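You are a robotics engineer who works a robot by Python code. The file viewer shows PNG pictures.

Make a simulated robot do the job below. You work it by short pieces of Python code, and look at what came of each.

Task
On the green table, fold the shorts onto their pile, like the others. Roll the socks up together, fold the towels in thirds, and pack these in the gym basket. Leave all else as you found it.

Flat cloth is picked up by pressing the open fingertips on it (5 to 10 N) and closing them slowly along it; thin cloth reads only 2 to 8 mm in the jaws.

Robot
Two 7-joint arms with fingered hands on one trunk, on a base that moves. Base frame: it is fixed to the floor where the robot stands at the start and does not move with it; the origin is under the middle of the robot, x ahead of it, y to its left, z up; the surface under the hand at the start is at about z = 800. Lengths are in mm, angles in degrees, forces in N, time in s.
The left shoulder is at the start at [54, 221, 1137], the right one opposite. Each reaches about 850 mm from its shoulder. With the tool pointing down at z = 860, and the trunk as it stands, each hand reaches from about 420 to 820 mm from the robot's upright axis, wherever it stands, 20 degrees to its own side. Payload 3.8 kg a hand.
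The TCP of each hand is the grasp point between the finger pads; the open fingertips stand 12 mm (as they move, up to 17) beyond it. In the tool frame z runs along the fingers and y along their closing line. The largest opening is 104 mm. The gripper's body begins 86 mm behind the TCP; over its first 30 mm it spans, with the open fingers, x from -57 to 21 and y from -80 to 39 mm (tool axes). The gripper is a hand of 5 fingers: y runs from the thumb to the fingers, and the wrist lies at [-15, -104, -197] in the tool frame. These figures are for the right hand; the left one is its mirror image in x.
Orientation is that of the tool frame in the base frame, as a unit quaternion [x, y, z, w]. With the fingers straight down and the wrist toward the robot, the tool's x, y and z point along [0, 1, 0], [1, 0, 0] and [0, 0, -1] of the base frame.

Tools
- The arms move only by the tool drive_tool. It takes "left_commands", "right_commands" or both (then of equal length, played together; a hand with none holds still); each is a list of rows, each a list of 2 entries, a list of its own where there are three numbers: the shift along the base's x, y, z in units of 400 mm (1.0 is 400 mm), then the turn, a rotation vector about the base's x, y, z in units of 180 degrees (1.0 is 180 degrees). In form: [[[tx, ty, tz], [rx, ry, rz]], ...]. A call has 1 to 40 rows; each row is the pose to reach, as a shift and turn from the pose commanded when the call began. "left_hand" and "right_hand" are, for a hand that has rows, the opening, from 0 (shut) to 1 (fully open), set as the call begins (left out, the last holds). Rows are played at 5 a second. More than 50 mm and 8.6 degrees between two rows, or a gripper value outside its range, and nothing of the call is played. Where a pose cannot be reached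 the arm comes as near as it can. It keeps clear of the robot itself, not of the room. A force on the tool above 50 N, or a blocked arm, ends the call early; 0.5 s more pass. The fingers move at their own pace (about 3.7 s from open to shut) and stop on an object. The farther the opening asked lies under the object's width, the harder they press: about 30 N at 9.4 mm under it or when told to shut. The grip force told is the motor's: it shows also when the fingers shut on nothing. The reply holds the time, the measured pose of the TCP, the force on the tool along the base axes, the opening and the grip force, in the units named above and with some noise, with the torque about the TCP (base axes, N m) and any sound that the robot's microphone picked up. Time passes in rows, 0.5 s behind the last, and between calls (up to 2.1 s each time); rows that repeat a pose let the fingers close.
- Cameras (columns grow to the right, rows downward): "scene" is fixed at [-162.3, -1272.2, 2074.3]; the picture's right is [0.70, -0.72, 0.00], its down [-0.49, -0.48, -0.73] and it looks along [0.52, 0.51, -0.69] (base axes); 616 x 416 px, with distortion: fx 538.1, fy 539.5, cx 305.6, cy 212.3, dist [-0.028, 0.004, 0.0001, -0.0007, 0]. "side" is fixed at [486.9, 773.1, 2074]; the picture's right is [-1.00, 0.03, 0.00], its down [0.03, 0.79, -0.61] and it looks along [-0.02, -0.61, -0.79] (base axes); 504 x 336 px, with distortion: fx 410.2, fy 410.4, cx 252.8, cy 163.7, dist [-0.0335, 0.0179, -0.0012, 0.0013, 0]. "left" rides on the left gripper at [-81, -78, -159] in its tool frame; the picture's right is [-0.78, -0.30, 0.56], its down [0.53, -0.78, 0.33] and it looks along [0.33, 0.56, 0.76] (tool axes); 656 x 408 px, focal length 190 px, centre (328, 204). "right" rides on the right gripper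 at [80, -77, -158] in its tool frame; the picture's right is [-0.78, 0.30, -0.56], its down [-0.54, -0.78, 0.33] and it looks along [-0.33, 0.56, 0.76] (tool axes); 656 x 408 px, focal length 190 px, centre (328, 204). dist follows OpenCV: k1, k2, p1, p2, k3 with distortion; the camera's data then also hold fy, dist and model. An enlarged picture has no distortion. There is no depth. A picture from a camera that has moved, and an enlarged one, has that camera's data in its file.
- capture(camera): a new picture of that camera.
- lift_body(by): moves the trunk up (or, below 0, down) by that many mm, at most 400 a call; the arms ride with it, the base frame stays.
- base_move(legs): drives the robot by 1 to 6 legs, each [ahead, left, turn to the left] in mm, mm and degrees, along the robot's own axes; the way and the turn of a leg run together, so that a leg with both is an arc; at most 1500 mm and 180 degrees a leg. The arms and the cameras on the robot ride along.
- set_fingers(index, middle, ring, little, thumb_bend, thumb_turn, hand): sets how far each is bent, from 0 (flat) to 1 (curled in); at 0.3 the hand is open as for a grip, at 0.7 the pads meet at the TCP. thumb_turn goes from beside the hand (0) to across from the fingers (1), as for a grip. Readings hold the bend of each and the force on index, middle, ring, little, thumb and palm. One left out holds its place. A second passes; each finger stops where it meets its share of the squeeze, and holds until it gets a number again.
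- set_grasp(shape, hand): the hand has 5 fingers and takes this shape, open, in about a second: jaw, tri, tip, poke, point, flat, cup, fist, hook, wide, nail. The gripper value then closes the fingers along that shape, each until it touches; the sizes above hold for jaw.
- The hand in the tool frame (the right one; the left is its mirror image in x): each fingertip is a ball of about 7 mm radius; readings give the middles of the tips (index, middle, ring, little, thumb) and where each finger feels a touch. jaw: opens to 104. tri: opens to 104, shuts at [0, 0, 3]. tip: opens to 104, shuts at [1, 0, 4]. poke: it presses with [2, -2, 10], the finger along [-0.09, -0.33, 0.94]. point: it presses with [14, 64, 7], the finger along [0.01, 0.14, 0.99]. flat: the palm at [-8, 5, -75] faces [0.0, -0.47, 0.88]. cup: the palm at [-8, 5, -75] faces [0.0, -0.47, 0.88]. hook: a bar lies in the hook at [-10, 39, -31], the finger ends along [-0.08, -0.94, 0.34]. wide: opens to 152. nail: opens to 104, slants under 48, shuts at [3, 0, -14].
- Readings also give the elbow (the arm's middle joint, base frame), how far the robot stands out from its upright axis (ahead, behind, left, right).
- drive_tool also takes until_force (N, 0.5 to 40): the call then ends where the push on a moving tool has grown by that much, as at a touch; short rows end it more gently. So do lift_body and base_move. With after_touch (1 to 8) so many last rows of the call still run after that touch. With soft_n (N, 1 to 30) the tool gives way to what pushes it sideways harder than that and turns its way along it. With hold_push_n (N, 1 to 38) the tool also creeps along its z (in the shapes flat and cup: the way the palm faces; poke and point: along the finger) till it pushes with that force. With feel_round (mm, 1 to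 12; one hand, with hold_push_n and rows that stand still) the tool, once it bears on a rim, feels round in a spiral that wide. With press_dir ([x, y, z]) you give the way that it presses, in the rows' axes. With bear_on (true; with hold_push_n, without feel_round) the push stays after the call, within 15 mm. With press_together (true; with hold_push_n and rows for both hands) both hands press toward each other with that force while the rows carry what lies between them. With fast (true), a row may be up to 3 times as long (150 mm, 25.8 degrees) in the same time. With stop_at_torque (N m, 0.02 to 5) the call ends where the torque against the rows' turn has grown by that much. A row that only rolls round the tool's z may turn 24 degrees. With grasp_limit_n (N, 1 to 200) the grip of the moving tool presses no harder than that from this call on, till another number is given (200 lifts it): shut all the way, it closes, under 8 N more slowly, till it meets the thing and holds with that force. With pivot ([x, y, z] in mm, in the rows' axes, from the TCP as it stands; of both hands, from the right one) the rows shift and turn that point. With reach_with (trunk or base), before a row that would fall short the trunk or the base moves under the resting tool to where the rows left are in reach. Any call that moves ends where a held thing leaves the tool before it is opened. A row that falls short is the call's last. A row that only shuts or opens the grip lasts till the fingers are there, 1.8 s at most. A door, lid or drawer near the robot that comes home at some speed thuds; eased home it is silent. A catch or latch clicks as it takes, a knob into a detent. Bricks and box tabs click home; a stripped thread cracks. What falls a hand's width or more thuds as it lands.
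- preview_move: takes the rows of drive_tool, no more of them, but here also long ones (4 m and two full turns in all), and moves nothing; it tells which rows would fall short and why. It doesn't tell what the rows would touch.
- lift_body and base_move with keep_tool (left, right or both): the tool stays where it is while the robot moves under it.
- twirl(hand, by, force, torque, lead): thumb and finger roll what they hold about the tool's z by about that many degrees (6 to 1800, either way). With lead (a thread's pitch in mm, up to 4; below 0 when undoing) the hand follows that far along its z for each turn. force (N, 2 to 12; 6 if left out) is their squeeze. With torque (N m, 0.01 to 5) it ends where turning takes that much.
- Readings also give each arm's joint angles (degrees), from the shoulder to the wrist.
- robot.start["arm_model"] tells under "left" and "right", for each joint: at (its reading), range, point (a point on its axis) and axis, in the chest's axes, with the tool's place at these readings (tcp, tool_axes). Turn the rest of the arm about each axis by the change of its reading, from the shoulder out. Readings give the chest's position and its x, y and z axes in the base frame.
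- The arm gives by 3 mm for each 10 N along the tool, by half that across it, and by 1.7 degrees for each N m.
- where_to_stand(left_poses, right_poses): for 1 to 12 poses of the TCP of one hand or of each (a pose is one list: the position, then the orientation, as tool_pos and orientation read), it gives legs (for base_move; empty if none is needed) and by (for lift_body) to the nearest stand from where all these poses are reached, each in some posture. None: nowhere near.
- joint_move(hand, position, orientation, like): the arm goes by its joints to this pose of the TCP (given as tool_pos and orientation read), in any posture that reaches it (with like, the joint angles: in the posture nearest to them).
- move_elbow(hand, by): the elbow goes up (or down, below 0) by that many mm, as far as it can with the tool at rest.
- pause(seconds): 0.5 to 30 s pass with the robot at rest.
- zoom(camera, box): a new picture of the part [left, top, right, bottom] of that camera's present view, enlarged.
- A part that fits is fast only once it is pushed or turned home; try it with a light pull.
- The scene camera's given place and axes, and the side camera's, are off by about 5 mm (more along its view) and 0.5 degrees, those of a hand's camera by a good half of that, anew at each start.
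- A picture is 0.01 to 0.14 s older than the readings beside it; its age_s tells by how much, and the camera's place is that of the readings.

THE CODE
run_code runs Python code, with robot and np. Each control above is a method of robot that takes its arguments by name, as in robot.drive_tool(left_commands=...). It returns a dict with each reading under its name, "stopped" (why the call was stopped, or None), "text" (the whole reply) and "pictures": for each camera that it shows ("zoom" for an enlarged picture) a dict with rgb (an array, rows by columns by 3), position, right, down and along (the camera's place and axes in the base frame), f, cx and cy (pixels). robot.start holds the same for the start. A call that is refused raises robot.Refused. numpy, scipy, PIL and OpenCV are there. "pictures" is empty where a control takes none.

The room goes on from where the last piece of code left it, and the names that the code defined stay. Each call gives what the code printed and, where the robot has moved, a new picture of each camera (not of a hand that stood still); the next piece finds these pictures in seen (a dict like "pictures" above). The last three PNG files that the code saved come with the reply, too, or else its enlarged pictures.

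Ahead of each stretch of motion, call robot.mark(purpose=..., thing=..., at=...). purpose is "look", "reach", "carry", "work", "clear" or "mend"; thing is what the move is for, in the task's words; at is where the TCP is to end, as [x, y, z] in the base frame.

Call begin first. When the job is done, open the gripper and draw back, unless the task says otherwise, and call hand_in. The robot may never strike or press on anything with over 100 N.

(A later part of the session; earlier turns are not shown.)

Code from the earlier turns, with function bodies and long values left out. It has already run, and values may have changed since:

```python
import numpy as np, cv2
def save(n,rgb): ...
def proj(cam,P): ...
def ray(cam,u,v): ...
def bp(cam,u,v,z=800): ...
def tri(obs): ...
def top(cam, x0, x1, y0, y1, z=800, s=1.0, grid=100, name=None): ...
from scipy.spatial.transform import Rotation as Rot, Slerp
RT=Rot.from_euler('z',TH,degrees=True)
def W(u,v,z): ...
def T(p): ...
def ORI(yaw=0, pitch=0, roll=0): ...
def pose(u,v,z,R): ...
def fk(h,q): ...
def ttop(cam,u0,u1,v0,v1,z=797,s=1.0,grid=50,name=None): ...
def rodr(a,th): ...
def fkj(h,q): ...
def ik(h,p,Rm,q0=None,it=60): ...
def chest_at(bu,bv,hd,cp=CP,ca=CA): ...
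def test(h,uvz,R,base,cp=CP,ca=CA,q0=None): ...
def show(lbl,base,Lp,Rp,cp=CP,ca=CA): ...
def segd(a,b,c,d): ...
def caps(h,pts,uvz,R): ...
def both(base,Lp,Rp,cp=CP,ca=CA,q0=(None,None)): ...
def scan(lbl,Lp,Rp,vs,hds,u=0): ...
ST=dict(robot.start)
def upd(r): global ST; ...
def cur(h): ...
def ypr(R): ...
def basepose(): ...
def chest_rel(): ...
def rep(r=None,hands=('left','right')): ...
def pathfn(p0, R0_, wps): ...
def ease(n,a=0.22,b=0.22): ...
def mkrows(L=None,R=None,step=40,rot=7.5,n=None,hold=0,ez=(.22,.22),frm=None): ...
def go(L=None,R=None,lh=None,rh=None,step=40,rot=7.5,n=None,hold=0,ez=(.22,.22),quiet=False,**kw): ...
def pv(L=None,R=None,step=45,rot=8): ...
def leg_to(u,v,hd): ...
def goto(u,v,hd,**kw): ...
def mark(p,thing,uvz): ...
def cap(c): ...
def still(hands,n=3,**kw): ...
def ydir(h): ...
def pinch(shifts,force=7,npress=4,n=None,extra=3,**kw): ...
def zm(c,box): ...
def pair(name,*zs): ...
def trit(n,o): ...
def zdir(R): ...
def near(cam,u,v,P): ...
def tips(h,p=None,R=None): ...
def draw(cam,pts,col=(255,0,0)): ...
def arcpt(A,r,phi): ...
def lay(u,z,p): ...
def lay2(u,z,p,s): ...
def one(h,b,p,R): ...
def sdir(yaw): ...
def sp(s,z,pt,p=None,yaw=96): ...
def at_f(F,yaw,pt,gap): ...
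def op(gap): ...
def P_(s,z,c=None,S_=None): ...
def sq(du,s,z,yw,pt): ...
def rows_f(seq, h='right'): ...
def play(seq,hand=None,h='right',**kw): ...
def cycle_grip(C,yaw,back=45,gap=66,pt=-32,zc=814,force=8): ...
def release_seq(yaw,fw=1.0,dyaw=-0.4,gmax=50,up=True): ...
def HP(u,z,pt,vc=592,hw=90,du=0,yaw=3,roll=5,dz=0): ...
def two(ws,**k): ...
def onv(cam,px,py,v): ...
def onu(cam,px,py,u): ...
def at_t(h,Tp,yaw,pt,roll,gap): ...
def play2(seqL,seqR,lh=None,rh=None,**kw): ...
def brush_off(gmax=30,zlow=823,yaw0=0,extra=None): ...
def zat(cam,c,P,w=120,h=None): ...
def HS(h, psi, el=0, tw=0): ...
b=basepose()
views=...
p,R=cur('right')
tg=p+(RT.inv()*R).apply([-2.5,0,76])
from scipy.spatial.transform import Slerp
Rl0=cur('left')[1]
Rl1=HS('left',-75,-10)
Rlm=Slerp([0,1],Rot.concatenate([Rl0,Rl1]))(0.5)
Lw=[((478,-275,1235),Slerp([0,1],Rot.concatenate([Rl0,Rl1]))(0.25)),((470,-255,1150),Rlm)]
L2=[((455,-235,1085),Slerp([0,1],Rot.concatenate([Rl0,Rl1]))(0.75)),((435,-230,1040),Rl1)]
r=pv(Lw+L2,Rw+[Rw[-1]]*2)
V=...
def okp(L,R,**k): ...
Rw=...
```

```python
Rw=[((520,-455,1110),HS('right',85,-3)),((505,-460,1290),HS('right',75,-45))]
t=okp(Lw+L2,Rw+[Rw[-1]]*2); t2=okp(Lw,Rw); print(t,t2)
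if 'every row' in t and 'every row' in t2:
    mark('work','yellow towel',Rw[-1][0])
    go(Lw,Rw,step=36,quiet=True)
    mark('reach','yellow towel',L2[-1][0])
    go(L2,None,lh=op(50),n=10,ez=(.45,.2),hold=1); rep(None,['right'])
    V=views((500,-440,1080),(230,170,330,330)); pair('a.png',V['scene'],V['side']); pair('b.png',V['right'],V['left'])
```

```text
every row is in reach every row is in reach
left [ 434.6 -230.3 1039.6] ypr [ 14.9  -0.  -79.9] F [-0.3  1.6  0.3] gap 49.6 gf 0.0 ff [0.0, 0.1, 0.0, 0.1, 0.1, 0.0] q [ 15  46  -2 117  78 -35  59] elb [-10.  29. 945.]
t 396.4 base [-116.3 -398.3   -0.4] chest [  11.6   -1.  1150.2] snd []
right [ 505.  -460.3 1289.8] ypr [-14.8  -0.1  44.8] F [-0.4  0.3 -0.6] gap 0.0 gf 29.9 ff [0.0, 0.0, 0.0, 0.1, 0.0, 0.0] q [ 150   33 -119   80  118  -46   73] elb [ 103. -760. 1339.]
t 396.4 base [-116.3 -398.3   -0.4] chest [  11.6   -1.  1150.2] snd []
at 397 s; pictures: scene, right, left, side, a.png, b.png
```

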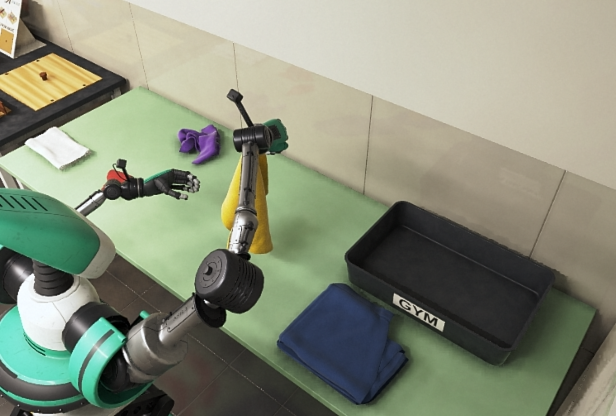

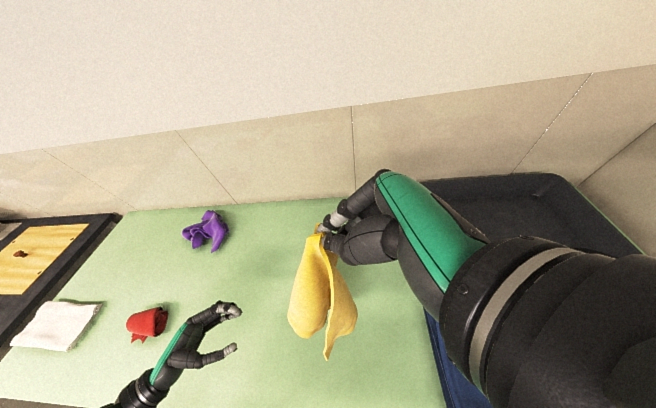

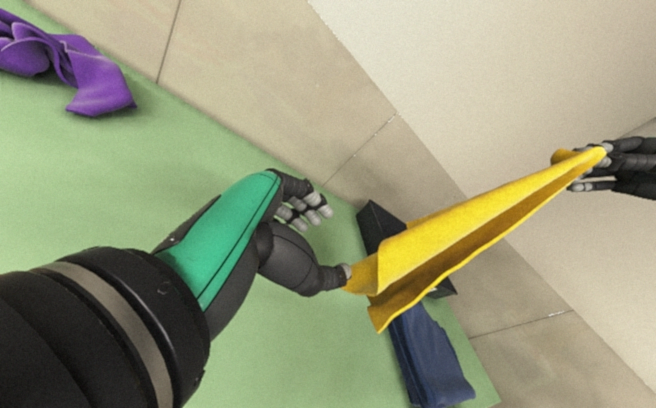

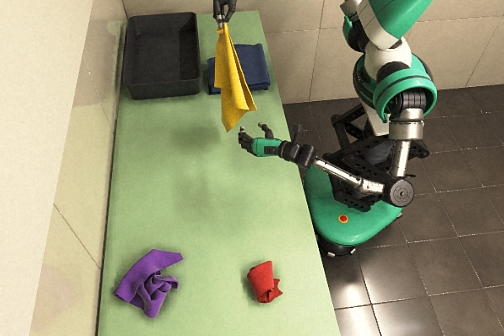

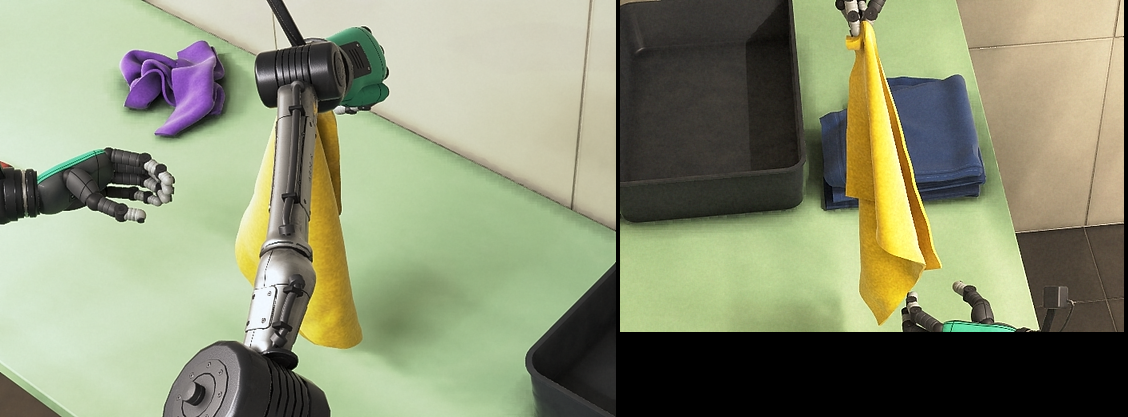

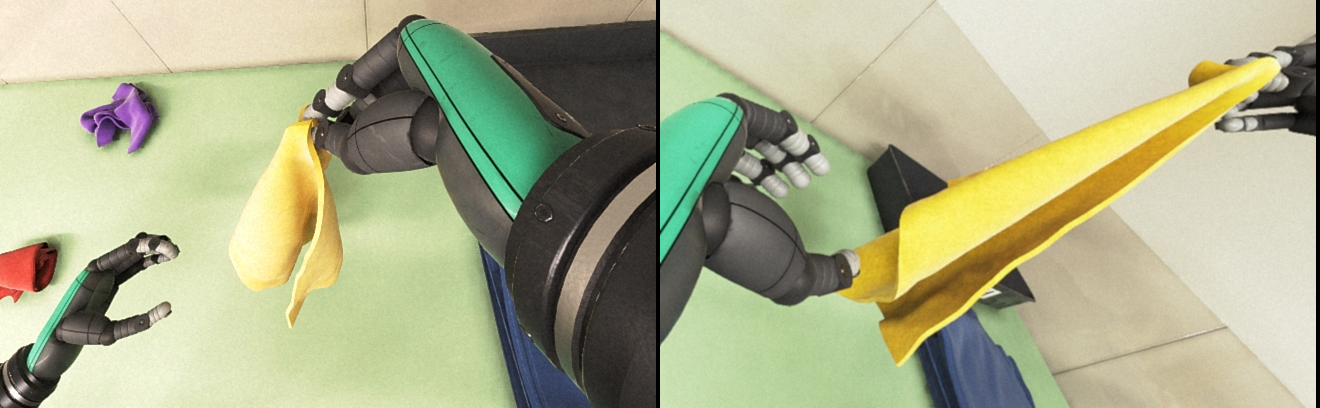

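```python
Vr,Vs,Vd,Vl=V['right'],V['scene'],V['side'],V['left']
trit('A',[(Vd,227,195),(Vs,340,213)]); trit('A',[(Vd,227,195),(Vl,287,183)]);trit('A',[(Vd,227,195),(Vl,287,183),(Vs,340,213)])
trit('M',[(Vd,320,266),(Vl,240,365),(Vr,290,327)]); trit('L',[(Vd,260,325),(Vl,180,293)])
zd=zm('side',[195,10,275,140]); zs=zm('scene',[235,130,295,215]); zl=zm('left',[360,130,620,300]); pair('a.png',zs,zd); save('b.png',zl['rgb'])
```

```text
A [ 545.7 -439.5 1040.7] [array([-3. , -1.5]), array([-3.3,  2.3])]
A [ 540.7 -422.5 1055.1] [array([ 0.7, -1.5]), array([-2.1, -0.6])]
A [ 546.5 -438.4 1046.2] [array([-3.8, -3.9]), array([-3.3,  4.7]), array([-3.8, -1.9])]
M [ 401.1 -377.7  951.3] [array([ 9.5, -6.9]), array([-17. , -22.6]), array([2.1, 3.9])]
L [ 499.9 -408.6  836. ] [array([  3.8, -21.9]), array([-25.5,  -4.3])]
at 399 s; pictures: a.png, b.png
```

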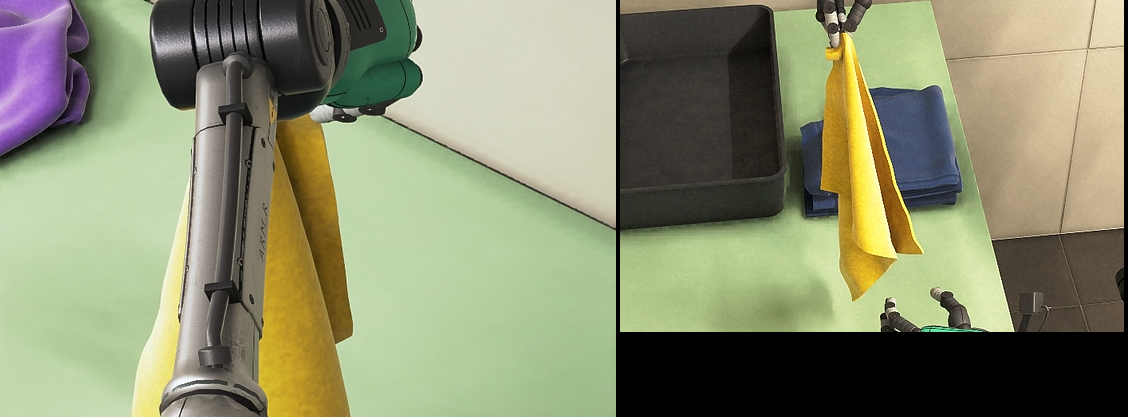

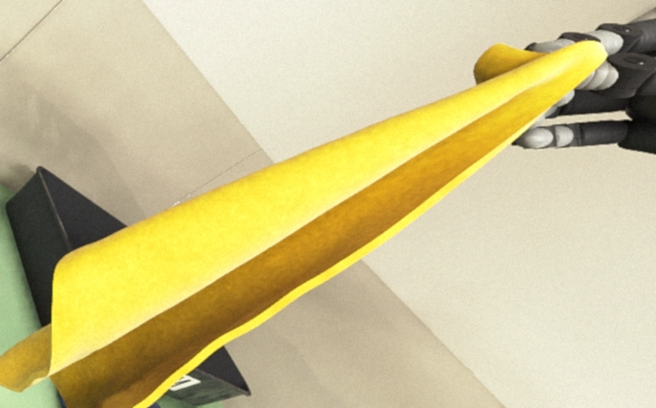

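```python
for P,psi,el in [((430,-430,1290),135,-45),((410,-440,1285),145,-45),((420,-440,1285),140,-55),((400,-450,1285),155,-50)]:
    Rw=[(P,HS('right',psi,el))]; q,e,m,pts=test('right',*Rw[0],b,q0=ST['right_joint angles']); print(P,psi,el,okp(None,Rw),np.round(q),round(e),round(m))
for psi in (-90,-105,-120):
    for el in (-25,-10):
        print(psi,el,one('left',b,(425,-385,1055),HS('left',psi,el)))
```

```text
(430, -430, 1290) 135 -45 every row is in reach [112.  17. -49.  44. 113. -96.  14.] 0 19
(410, -440, 1285) 145 -45 every row is in reach [ 113.   15.  -49.   39.  117. -103.    6.] 0 12
(420, -440, 1285) 140 -55 every row is in reach [116.  18. -55.  45. 114. -98.   6.] 0 17
(400, -450, 1285) 155 -50 every row is in reach [ 118.    9.  -51.   26.  117. -112.   -8.] 0 3
-90 -25 (29, 935)
-90 -10 (30, 898)
-105 -25 (41, 953)
-105 -10 (43, 916)
-120 -25 (43, 977)
-120 -10 (43, 944)
at 402 s; pictures: scene, side
```

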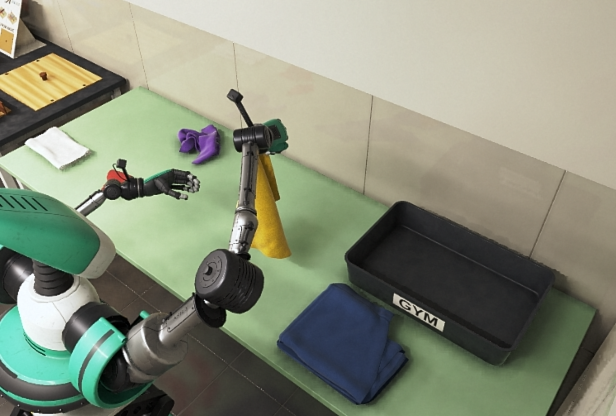

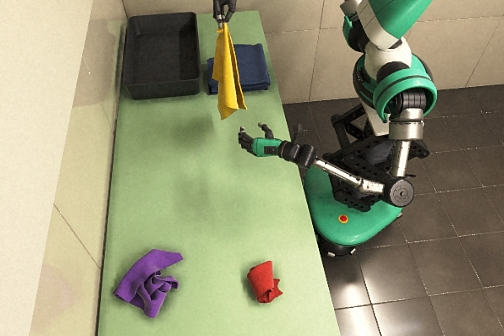

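```python
Rw=[((460,-452,1275),HS('right',112,-45)),((425,-440,1222),HS('right',140,-45))]
Lw=[((455,-285,1000),HS('left',-110,-15))]
t=okp(Lw,Rw); print(t,both(b,Lw[-1],Rw[-1]))
if 'every row' in t:
    mark('reach','yellow towel',Lw[-1][0])
    go(Lw,Rw,lh=op(44),rot=6.5,hold=2)
    V=views((425,-400,1020),(170,120,330,260)); pair('a.png',V['scene'],V['side']); pair('b.png',V['right'],V['left'])
```

```text
every row is in reach (41, 20, 224)
left [ 455.2 -284.1 1000.7] ypr [-20.2   0.  -74.8] F [-0.5  2.6 -0.4] gap 44.4 gf 0.0 ff [0.0, 0.0, 0.1, 0.1, 0.1, 0.1] q [ 44  32 -17  81 106 -69  16] elb [107. -31. 956.]
right [ 425.  -439.5 1222.4] ypr [49.8 -0.2 45.2] F [ 0.2  0.3 -0.4] gap 0.0 gf 29.8 ff [0.0, 0.0, 0.0, 0.1, 0.0, 0.1] q [115  28 -81  55 142 -84   1] elb [ 191. -733. 1227.]
t 406.6 base [-116.3 -398.2   -0.4] chest [  11.6   -1.3 1149.8] snd []
at 407 s; pictures: scene, right, left, side, a.png, b.png
```

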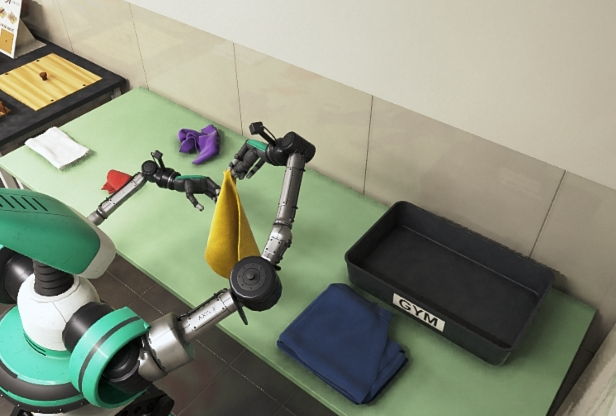

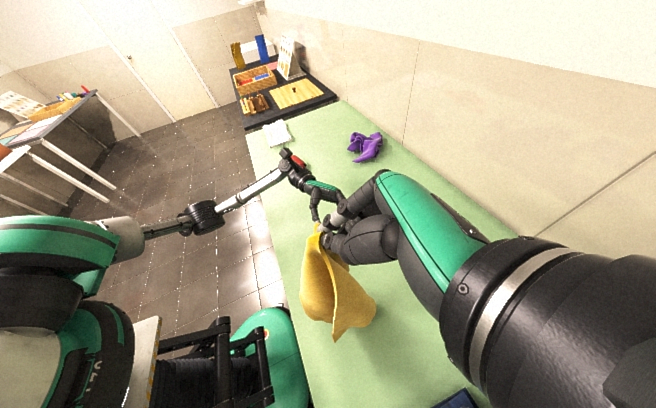

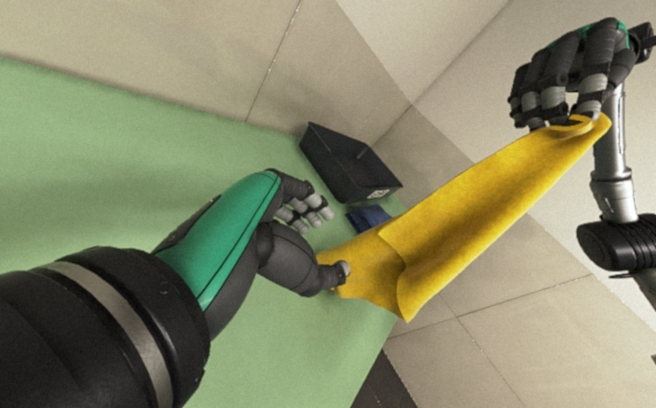

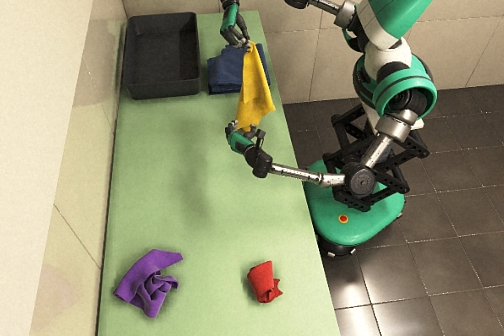

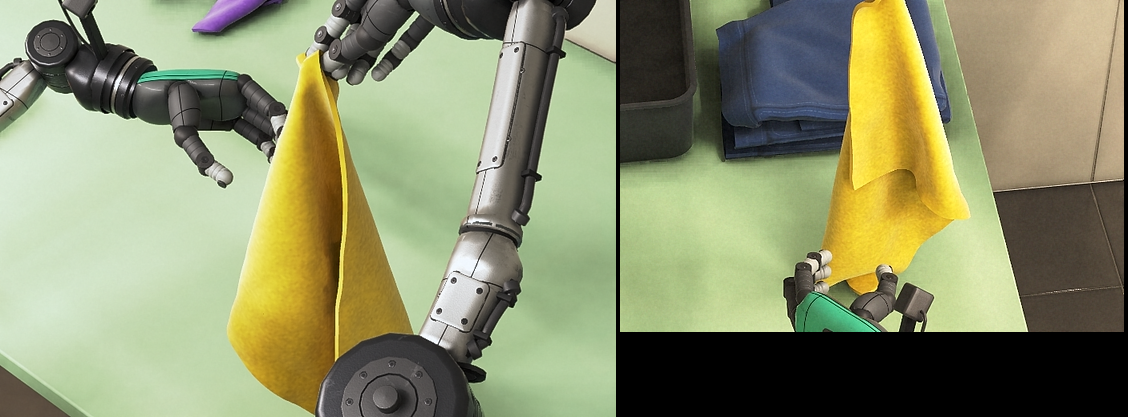

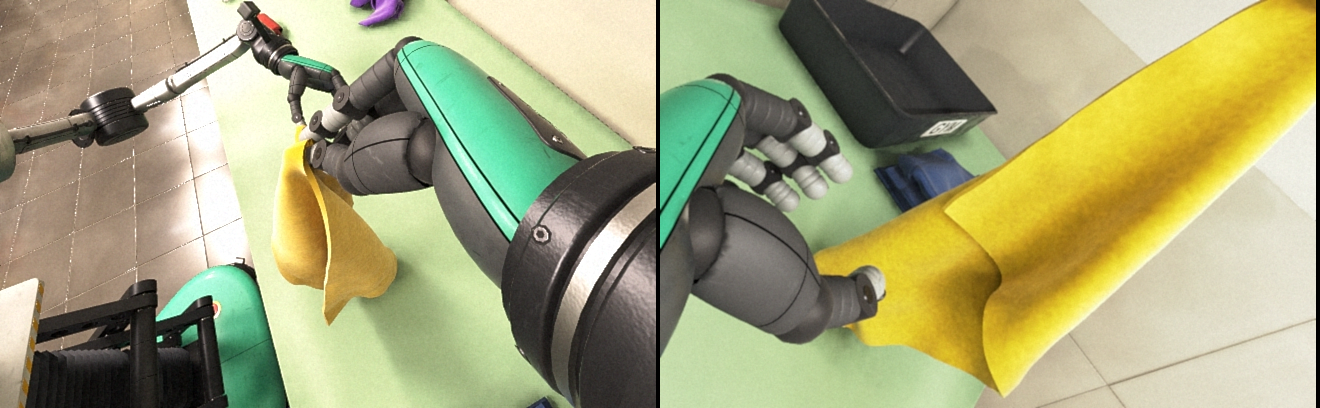

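```python
Vr,Vs,Vd,Vl=V['right'],V['scene'],V['side'],V['left']
A1=trit('A',[(Vd,235,190),(Vl,284,211)]); e1=trit('e1',[(Vd,268,170),(Vl,322,245)]); e2=trit('e2',[(Vd,294,175),(Vl,340,278)]); trit('fold',[(Vd,349,217),(Vl,342,396)])
V=views((425,-400,1000),(170,60,330,140)); pair('b.png',V['side'],V['left'])
print([np.round(proj(V[k],W(*A1))) for k in ('side','left')])
```

```text
A [ 441.6 -407.   985.7] [array([ 2.3, -1.1]), array([-3.2, -2.3])]
e1 [ 404.7 -434.9  982.1] [array([ 1.3, -0.2]), array([-1.4, -1.6])]
e2 [ 379.9 -421.1  984.6] [array([0.6, 0.1]), array([-0.7, -1. ])]
fold [ 327.9 -376.1  960. ] [array([0.8, 0.8]), array([-0. , -2.4])]
[array([223., 186.]), array([283., 185.])]
at 409 s; pictures: b.png
```

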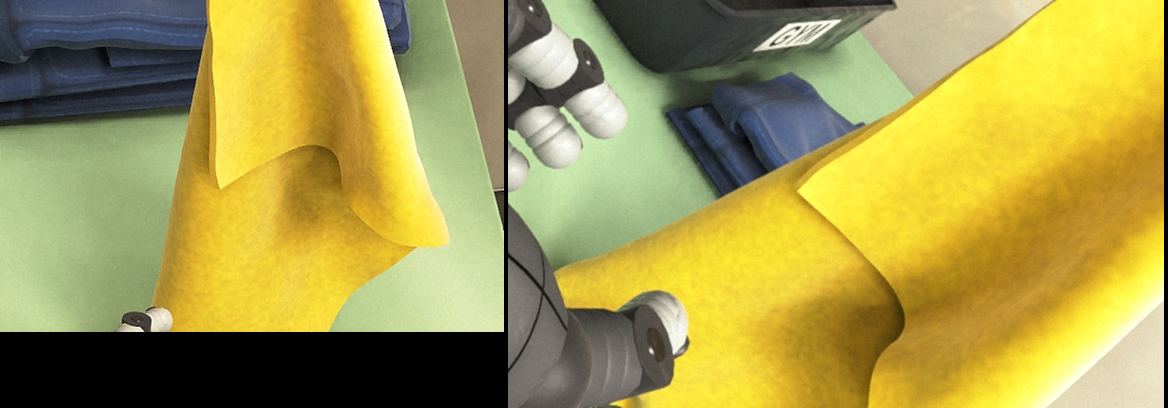

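```python
Ra=HS('left',-124,-12); zt=(RT.inv()*Ra).apply([0,0,1]); tg=np.array([429.5,-415.5,1000.])
Lw=[(tg-50*zt,Ra),(tg,Ra)]
t=okp(Lw,None); print(t)
if 'every row' in t:
    mark('reach','yellow towel',tg)
    go(Lw,None,lh=op(36),step=20,quiet=True)
    r=still(['left'],7,left_hand=0.0); rep(r,['left']); print(ST['left_fingertips'])
    V=views((425,-410,1000),(120,60,330,160)); pair('b.png',V['side'],V['left'])
```

```text
every row is in reach
left [ 429.7 -416.   999.6] ypr [-32.9  -0.8 -78.1] F [-0.3  2.6 -0.1] gap 0.0 gf 30.0 ff [0.1, 0.0, 0.0, 0.1, 0.0, 0.0] q [ 50  19 -27  75 106 -70  15] elb [144. -98. 955.]
t 414.6 base [-116.3 -398.3   -0.4] chest [  11.6   -1.  1150.4] snd []
[[-7.6, 2.8, 4.5], [9.4, 0.8, 4.1], [27.9, -0.7, 1.2], [43.1, 0.9, -12.3], [2.2, -6.6, 3.0]]
at 415 s; pictures: scene, left, side, b.png
```

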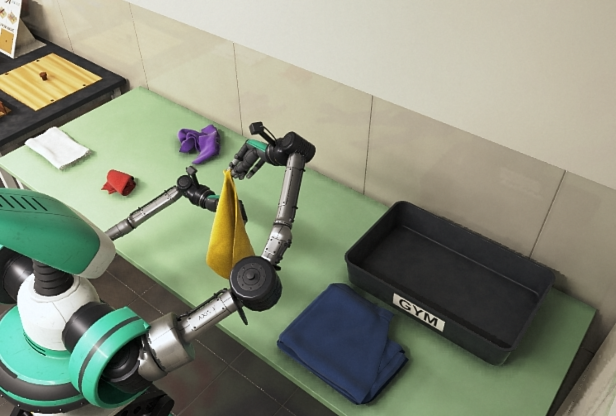

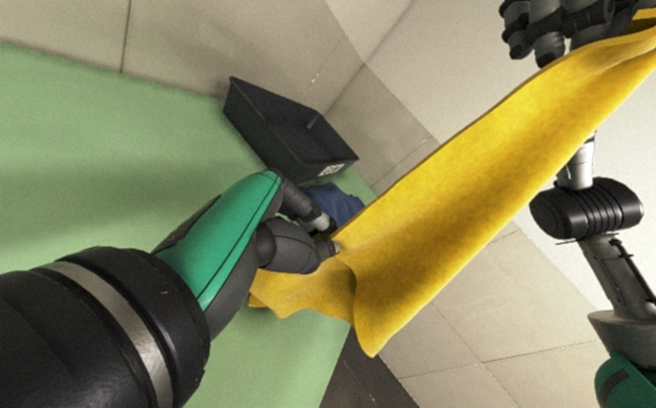

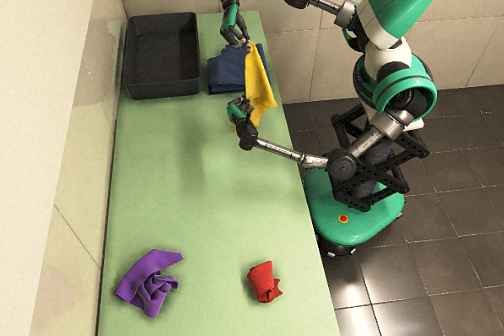

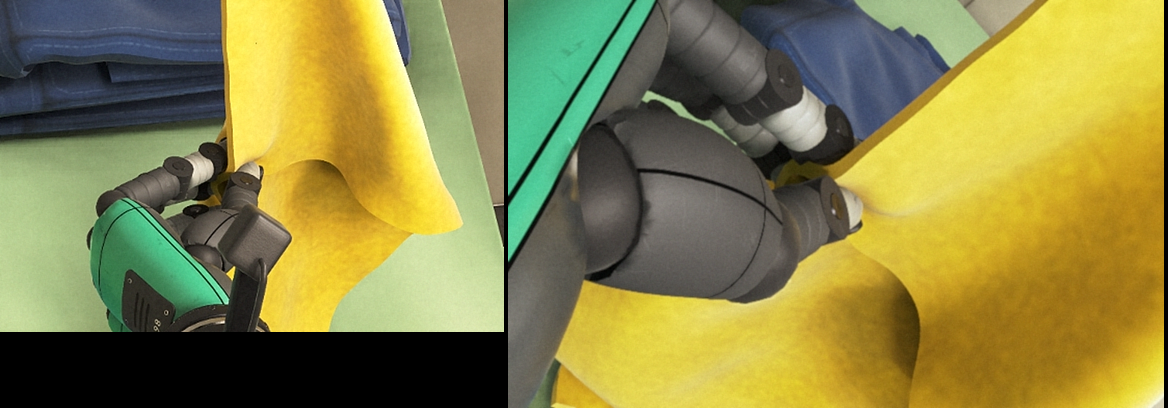

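```python
for bu in (-116,-45,-25):
    bb=(bu,-398,0); print('base',bu)
    for (u,z,pl,pr) in [(295,1235,10,30),(330,1195,10,30),(500,1020,10,30),(690,822,8,25),(690,822,15,25),(670,822,5,25)]:
        Lp=(np.array([u,-305,z]),ORI(-10,pl,-10)); Rp=(np.array([u,-523,z]),ORI(30,pr,15))
        print(u,z,both(bb,Lp,Rp),np.round(test('left',*Lp,bb)[0]),np.round(test('right',*Rp,bb)[0]))
```

```text
base -116
295 1235 (23, 11, 168) [128.  53. -68. 121.  91. -89.  66.] [ 84.  69. -27. 133.  88. -69.  46.]
330 1195 (22, 11, 168) [120.  54. -69. 122.  84. -85.  65.] [ 72.  68. -25. 133.  81. -64.  43.]
500 1020 (41, 38, 168) [ 76.  39. -53. 101.  50. -74.  45.] [ 59.  52. -41. 106.  65. -42.  22.]
690 822 None [ 83.  -3. -59.   7.  69. -34.  -5.] [ 78.   3. -32.   5.  98. -38. -64.]
690 822 None [ 83.  -4. -67.   3.  86. -25. -12.] [ 78.   3. -32.   5.  98. -38. -64.]
670 822 None [ 85.  -5. -51.   2.  65. -37.  -8.] [ 72.   7. -29.  19.  88. -38. -53.]
base -45
295 1235 (14, 1, 168) [133.  57. -63. 130. 100. -93.  73.] [ 78.  78. -12. 143.  98. -69.  52.]
330 1195 (12, 0, 168) [125.  59. -66. 132.  92. -89.  72.] [ 60.  79.  -6. 144.  90. -62.  49.]
500 1020 (26, 22, 168) [ 76.  48. -55. 118.  52. -76.  56.] [ 51.  63. -38. 122.  61. -40.  33.]
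690 822 (37, 46, 164) [ 65.  14. -45.  54.  40. -49.  19.] [ 60.  23. -42.  52.  85. -34. -29.]
690 822 (40, 46, 161) [ 59.  17. -43.  61.  32. -43.  24.] [ 60.  23. -42.  52.  85. -34. -29.]
670 822 (40, 51, 166) [ 63.  17. -45.  59.  40. -54.  21.] [ 58.  28. -46.  61.  84. -31. -22.]
base -25
295 1235 None [134.  57. -62. 132. 102. -95.  76.] [ 74.  81.  -4. 144. 102. -69.  53.]
330 1195 None [127.  60. -65. 135.  94. -90.  74.] [ 49.  80.   8. 144.  93. -63.  50.]
500 1020 (22, 17, 168) [ 76.  51. -56. 122.  52. -77.  58.] [ 48.  67. -36. 127.  59. -39.  37.]
690 822 (41, 51, 164) [ 61.  18. -44.  62.  37. -51.  23.] [ 58.  28. -46.  61.  84. -31. -22.]
690 822 (42, 51, 161) [ 55.  19. -41.  69.  30. -46.  27.] [ 58.  28. -46.  61.  84. -31. -22.]
670 822 (43, 56, 166) [ 60.  20. -44.  67.  38. -56.  24.] [ 56.  33. -50.  68.  82. -29. -15.]
at 415 s; pictures: none, as the robot has not moved
```

```python
def spread(pL1,RL1,pR1,RR1,k=6,dist=None):
    pl,Rl=cur('left'); pr,Rr=cur('right'); d0=pl-pr; d1=np.array(pL1,float)-pR1
    sl=Slerp([0,1],Rot.concatenate([Rl,RL1])); sr=Slerp([0,1],Rot.concatenate([Rr,RR1])); L=[];R=[]
    om=np.arccos(d0@d1/np.linalg.norm(d0)/np.linalg.norm(d1))
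    for i in range(1,k+1):
        t=i/k; r=pr+(np.array(pR1)-pr)*t; d=(np.sin((1-t)*om)*d0+np.sin(t*om)*d1)/np.sin(om)
        if dist and i<k: d*=min(1,dist/np.linalg.norm(d))
        L.append((r+d,sl(t),t)); R.append((r,sr(t),t))
    return L,R
Lw,Rw=spread((335,-312,1228),ORI(-10,15,-10),(335,-526,1228),ORI(32,30,15),dist=212)
for l,r_ in zip(Lw,Rw): print(np.round(l[0]),np.round(r_[0]),both(b,l[:2],r_[:2]))
t=okp(Lw,Rw); print(t)
if 'every row' in t:
    mark('work','yellow towel',Lw[-1][0])
    go(Lw,Rw,step=26,rot=6,hold=1,ez=(.2,.35))
    V=views((335,-420,1020),(230,170,400,400)); pair('a.png',V['scene'],V['side']); pair('b.png',V['right'],V['left'])
```

```text
[ 414. -383. 1024.] [ 410. -454. 1223.] (45, 27, 158)
[ 399. -353. 1047.] [ 395. -469. 1224.] (40, 33, 164)
[ 383. -328. 1080.] [ 380. -483. 1225.] (31, 37, 169)
[ 367. -312. 1123.] [ 365. -497. 1226.] (24, 36, 172)
[ 351. -306. 1174.] [ 350. -512. 1227.] (22, 27, 173)
[ 335. -312. 1228.] [ 335. -526. 1228.] (24, 18, 166)
every row is in reach
left [ 335.1 -311.8 1227.4] ypr [-10.4  14.9  -9.8] F [-0.2  0.4 -0.6] gap 0.0 gf 29.9 ff [0.0, 0.0, 0.0, 0.1, 0.0, 0.0] q [  96   40  -40  121   68 -103   60] elb [ 172.   -5. 1160.]
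right [ 334.9 -525.9 1228.4] ypr [32.2 30.2 15. ] F [-0.3  0.2 -0.1] gap 0.0 gf 30.5 ff [0.0, 0.0, 0.0, 0.1, 0.0, 0.0] q [129  76 -85 127  96 -48  39] elb [  14. -898. 1198.]
t 421.3 base [-116.2 -398.2   -0.4] chest [  11.2   -1.2 1150.6] snd []
at 422 s; pictures: scene, right, left, side, a.png, b.png
```

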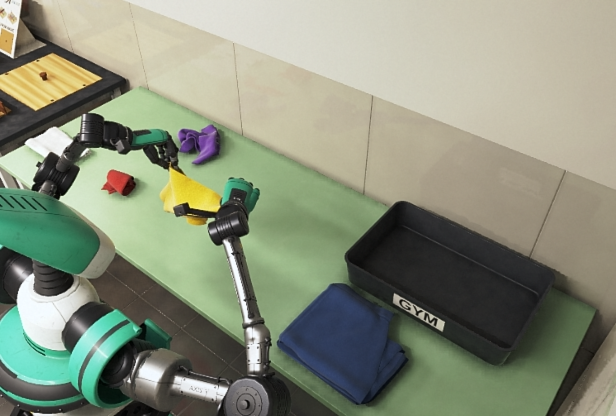

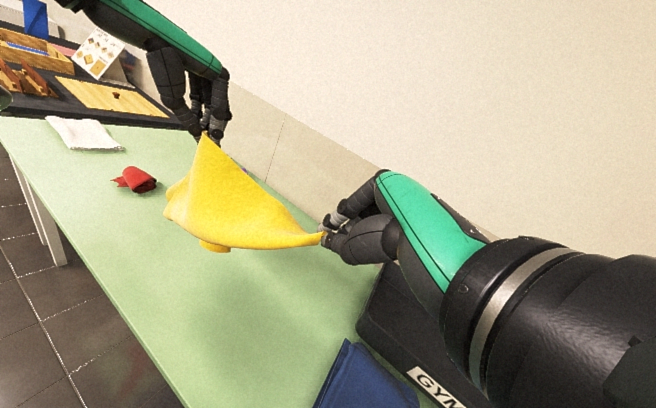

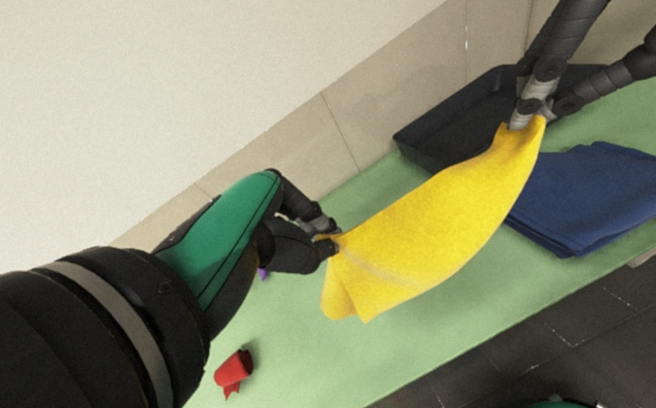

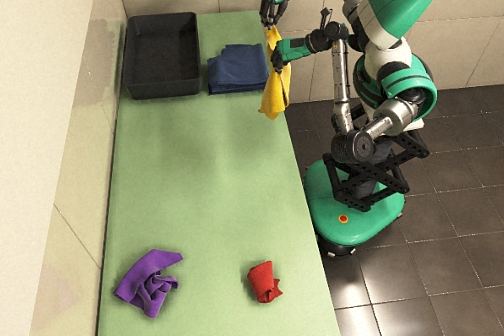

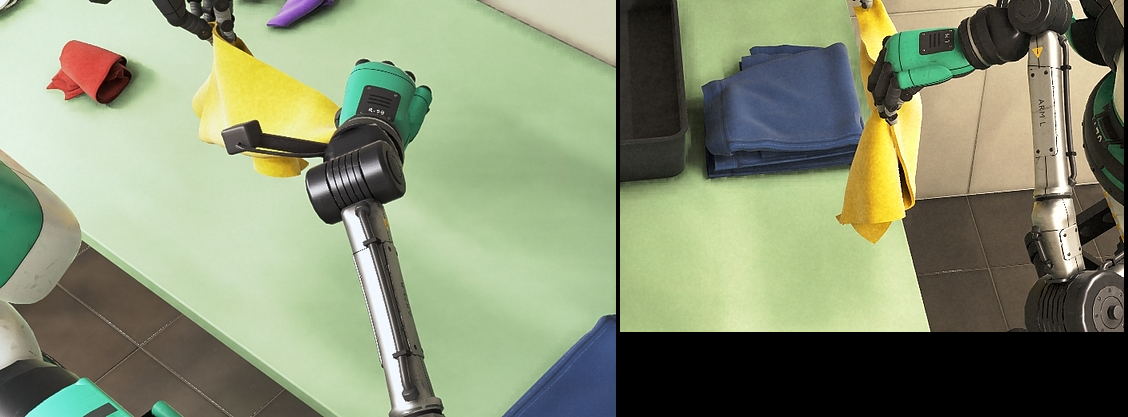

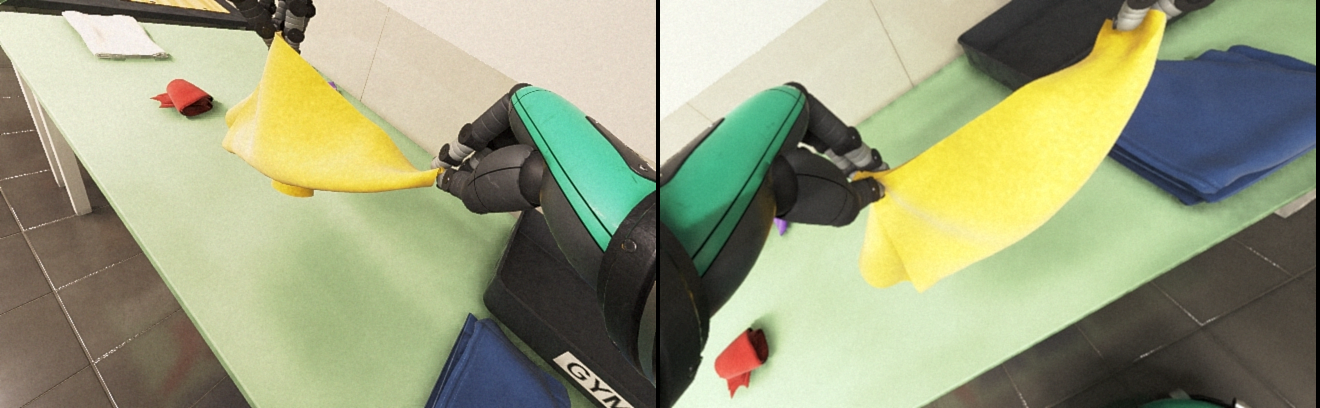

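```python
zr=zm('right',[150,110,370,270]); zl=zm('left',[300,90,580,330]); pair('b.png',zr,zl)
zs=zm('scene',[150,155,250,235]); zd=zm('side',[240,10,310,125]); pair('a.png',zs,zd)
```

```text
at 422 s; pictures: b.png, a.png
```

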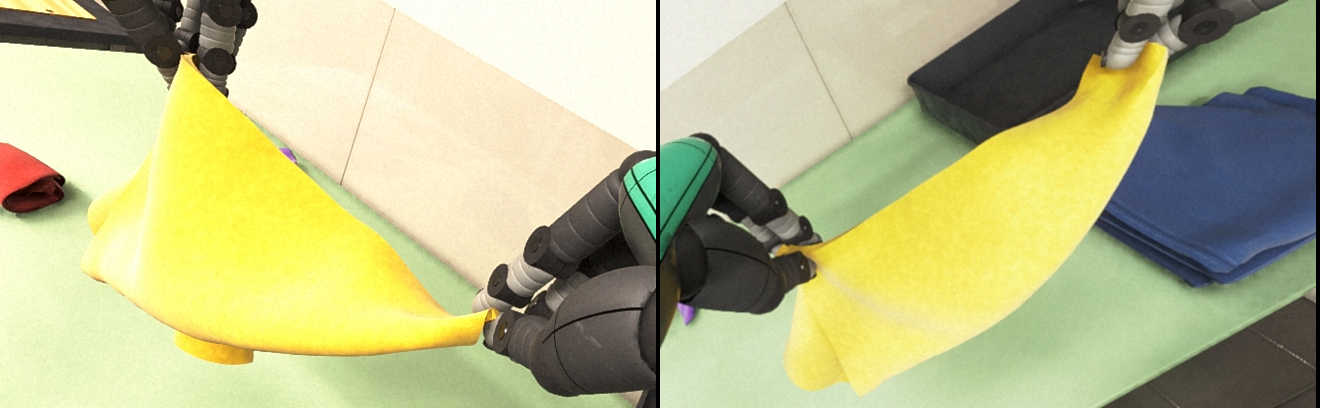

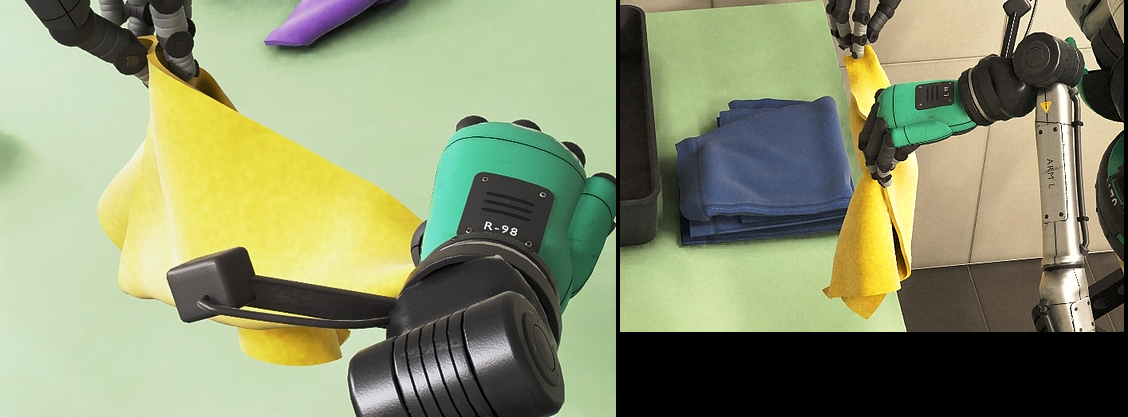

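```python
zs=zm('scene',[158,155,198,190]); zr=zm('right',[175,105,255,175]); pair('a.png',zs,zr)
zd=zm('side',[255,55,300,122]); zl=zm('left',[300,200,400,330]); pair('b.png',zd,zl)
```

```text
at 422 s; pictures: a.png, b.png
```

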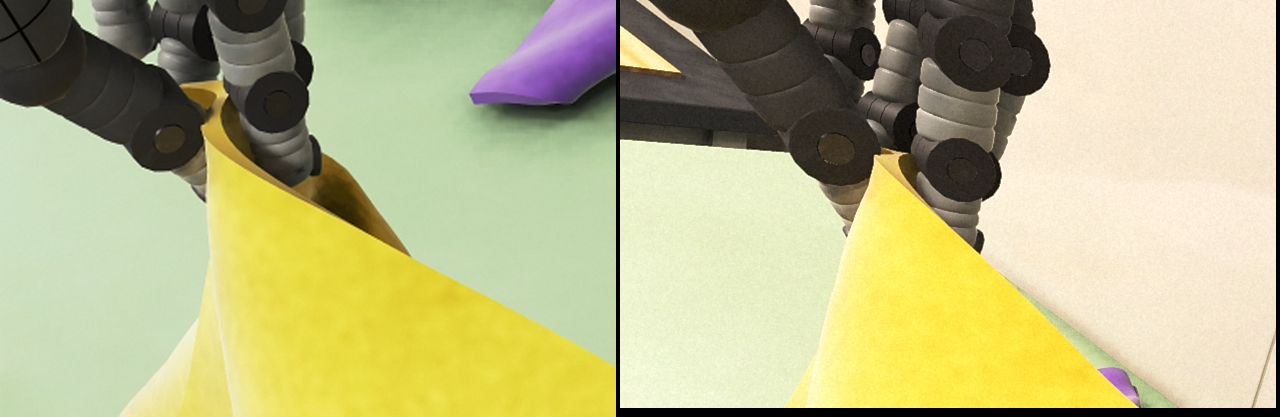

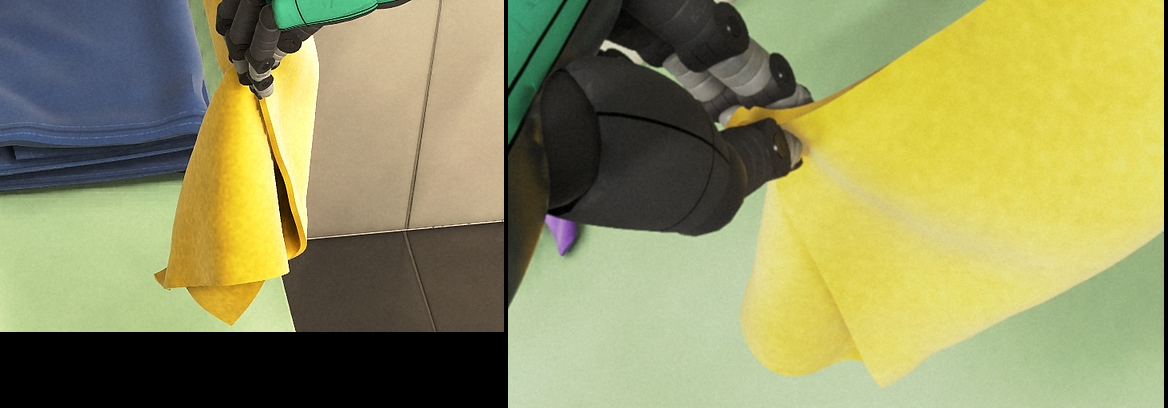

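```python
print(ST['left_bend'],ST['left_fingertips'])
mark('mend','yellow towel',cur('left')[0])
r=upd(robot.set_fingers(middle=0.55,ring=0.52,little=0.52,hand='left')); rep(r,['left']); print(ST['left_bend'],ST['left_fingertips'])
V=views((335,-420,1020),(230,170,400,400)); pair('a.png',V['scene'],V['side']); pair('b.png',V['right'],V['left'])
```

```text
[0.69, 0.71, 0.72, 0.72, 0.72, 1.0] [[-7.6, 2.8, 4.5], [9.4, 0.8, 4.1], [27.9, -0.7, 1.2], [43.1, 0.9, -12.3], [1.5, -6.2, 2.9]]
left [ 335.1 -311.7 1227.5] ypr [-10.3  14.9  -9.8] F [ 0.   0.3 -0.2] gap 3.2 gf 0.1 ff [0.1, 0.0, 0.0, 0.0, 0.0, 0.0] q [  96   40  -40  121   68 -103   60] elb [ 172.   -5. 1160.]
t 422.8 base [-116.3 -398.3   -0.4] chest [  11.4   -1.  1150.6] snd []
[0.7, 0.54, 0.54, 0.52, 0.76, 1.0] [[-7.6, 2.8, 4.5], [10.8, 26.9, 3.3], [27.6, 28.8, -0.6], [43.2, 31.7, -12.4], [8.0, 9.1, -3.8]]
at 423 s; pictures: scene, left, side, a.png, b.png
```

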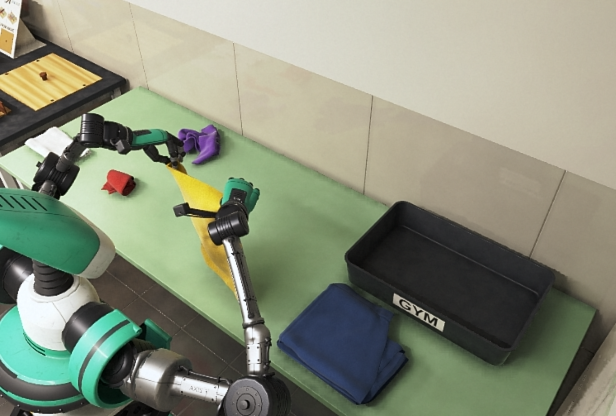

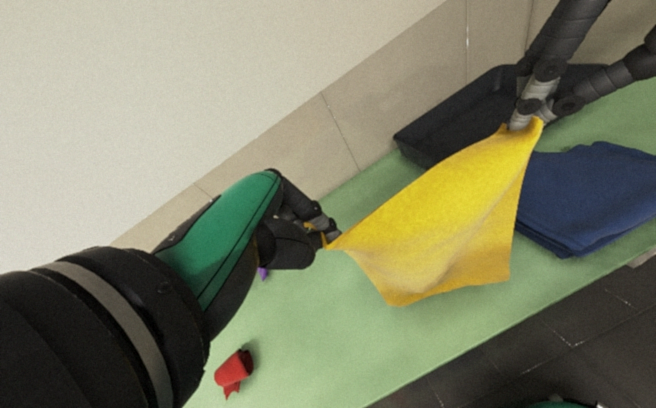

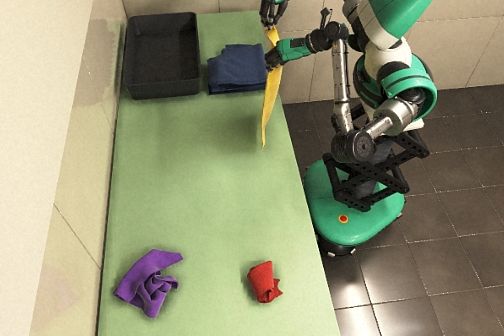

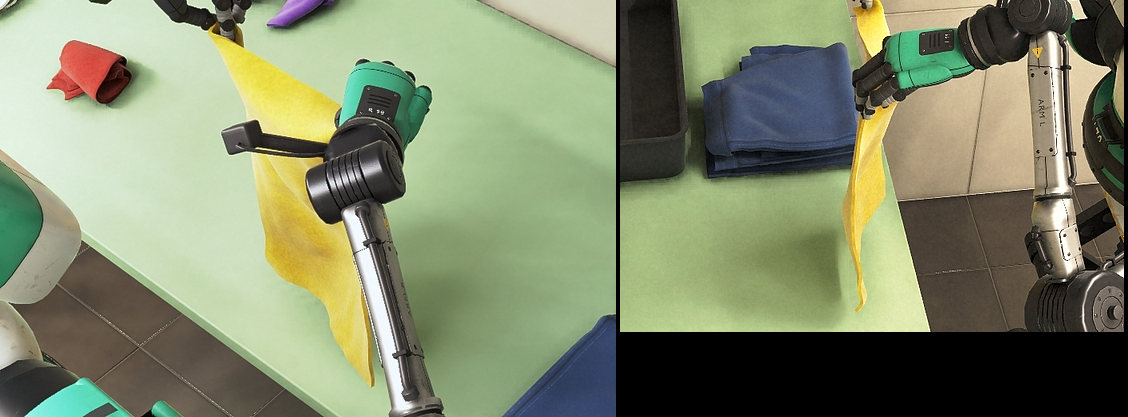

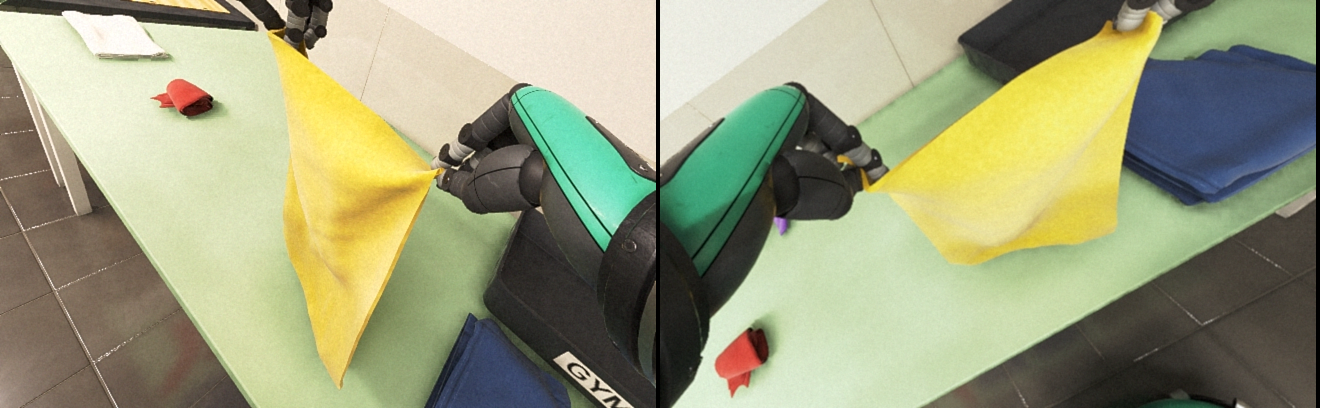

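```python
r=upd(robot.set_fingers(middle=0.72,ring=0.68,little=0.68,hand='left')); rep(r,['left']); print(ST['left_bend'],ST['left_fingertips'])
V=views((335,-420,1020),(230,170,400,400)); pair('a.png',V['scene'],V['side']); 
zs=zm('scene',[158,155,198,190]); zl=zm('left',[280,190,400,290]); pair('b.png',zs,zl)
```

```text
left [ 335.1 -311.8 1227.5] ypr [-10.4  14.9  -9.8] F [-0.6 -0.2 -0.1] gap 7.2 gf 0.1 ff [0.0, 0.0, 0.0, 0.0, 0.0, 0.0] q [  96   40  -40  121   68 -103   60] elb [ 172.   -5. 1160.]
t 426.7 base [-116.3 -398.3   -0.4] chest [  11.3   -1.1 1150.6] snd []
[0.72, 0.58, 0.68, 0.68, 0.78, 1.0] [[-5.8, -1.7, 2.9], [12.2, 20.7, 6.2], [26.4, 9.8, 1.3], [42.0, 11.6, -12.4], [9.8, 12.4, -6.0]]
at 428 s; pictures: scene, side, a.png, b.png
```

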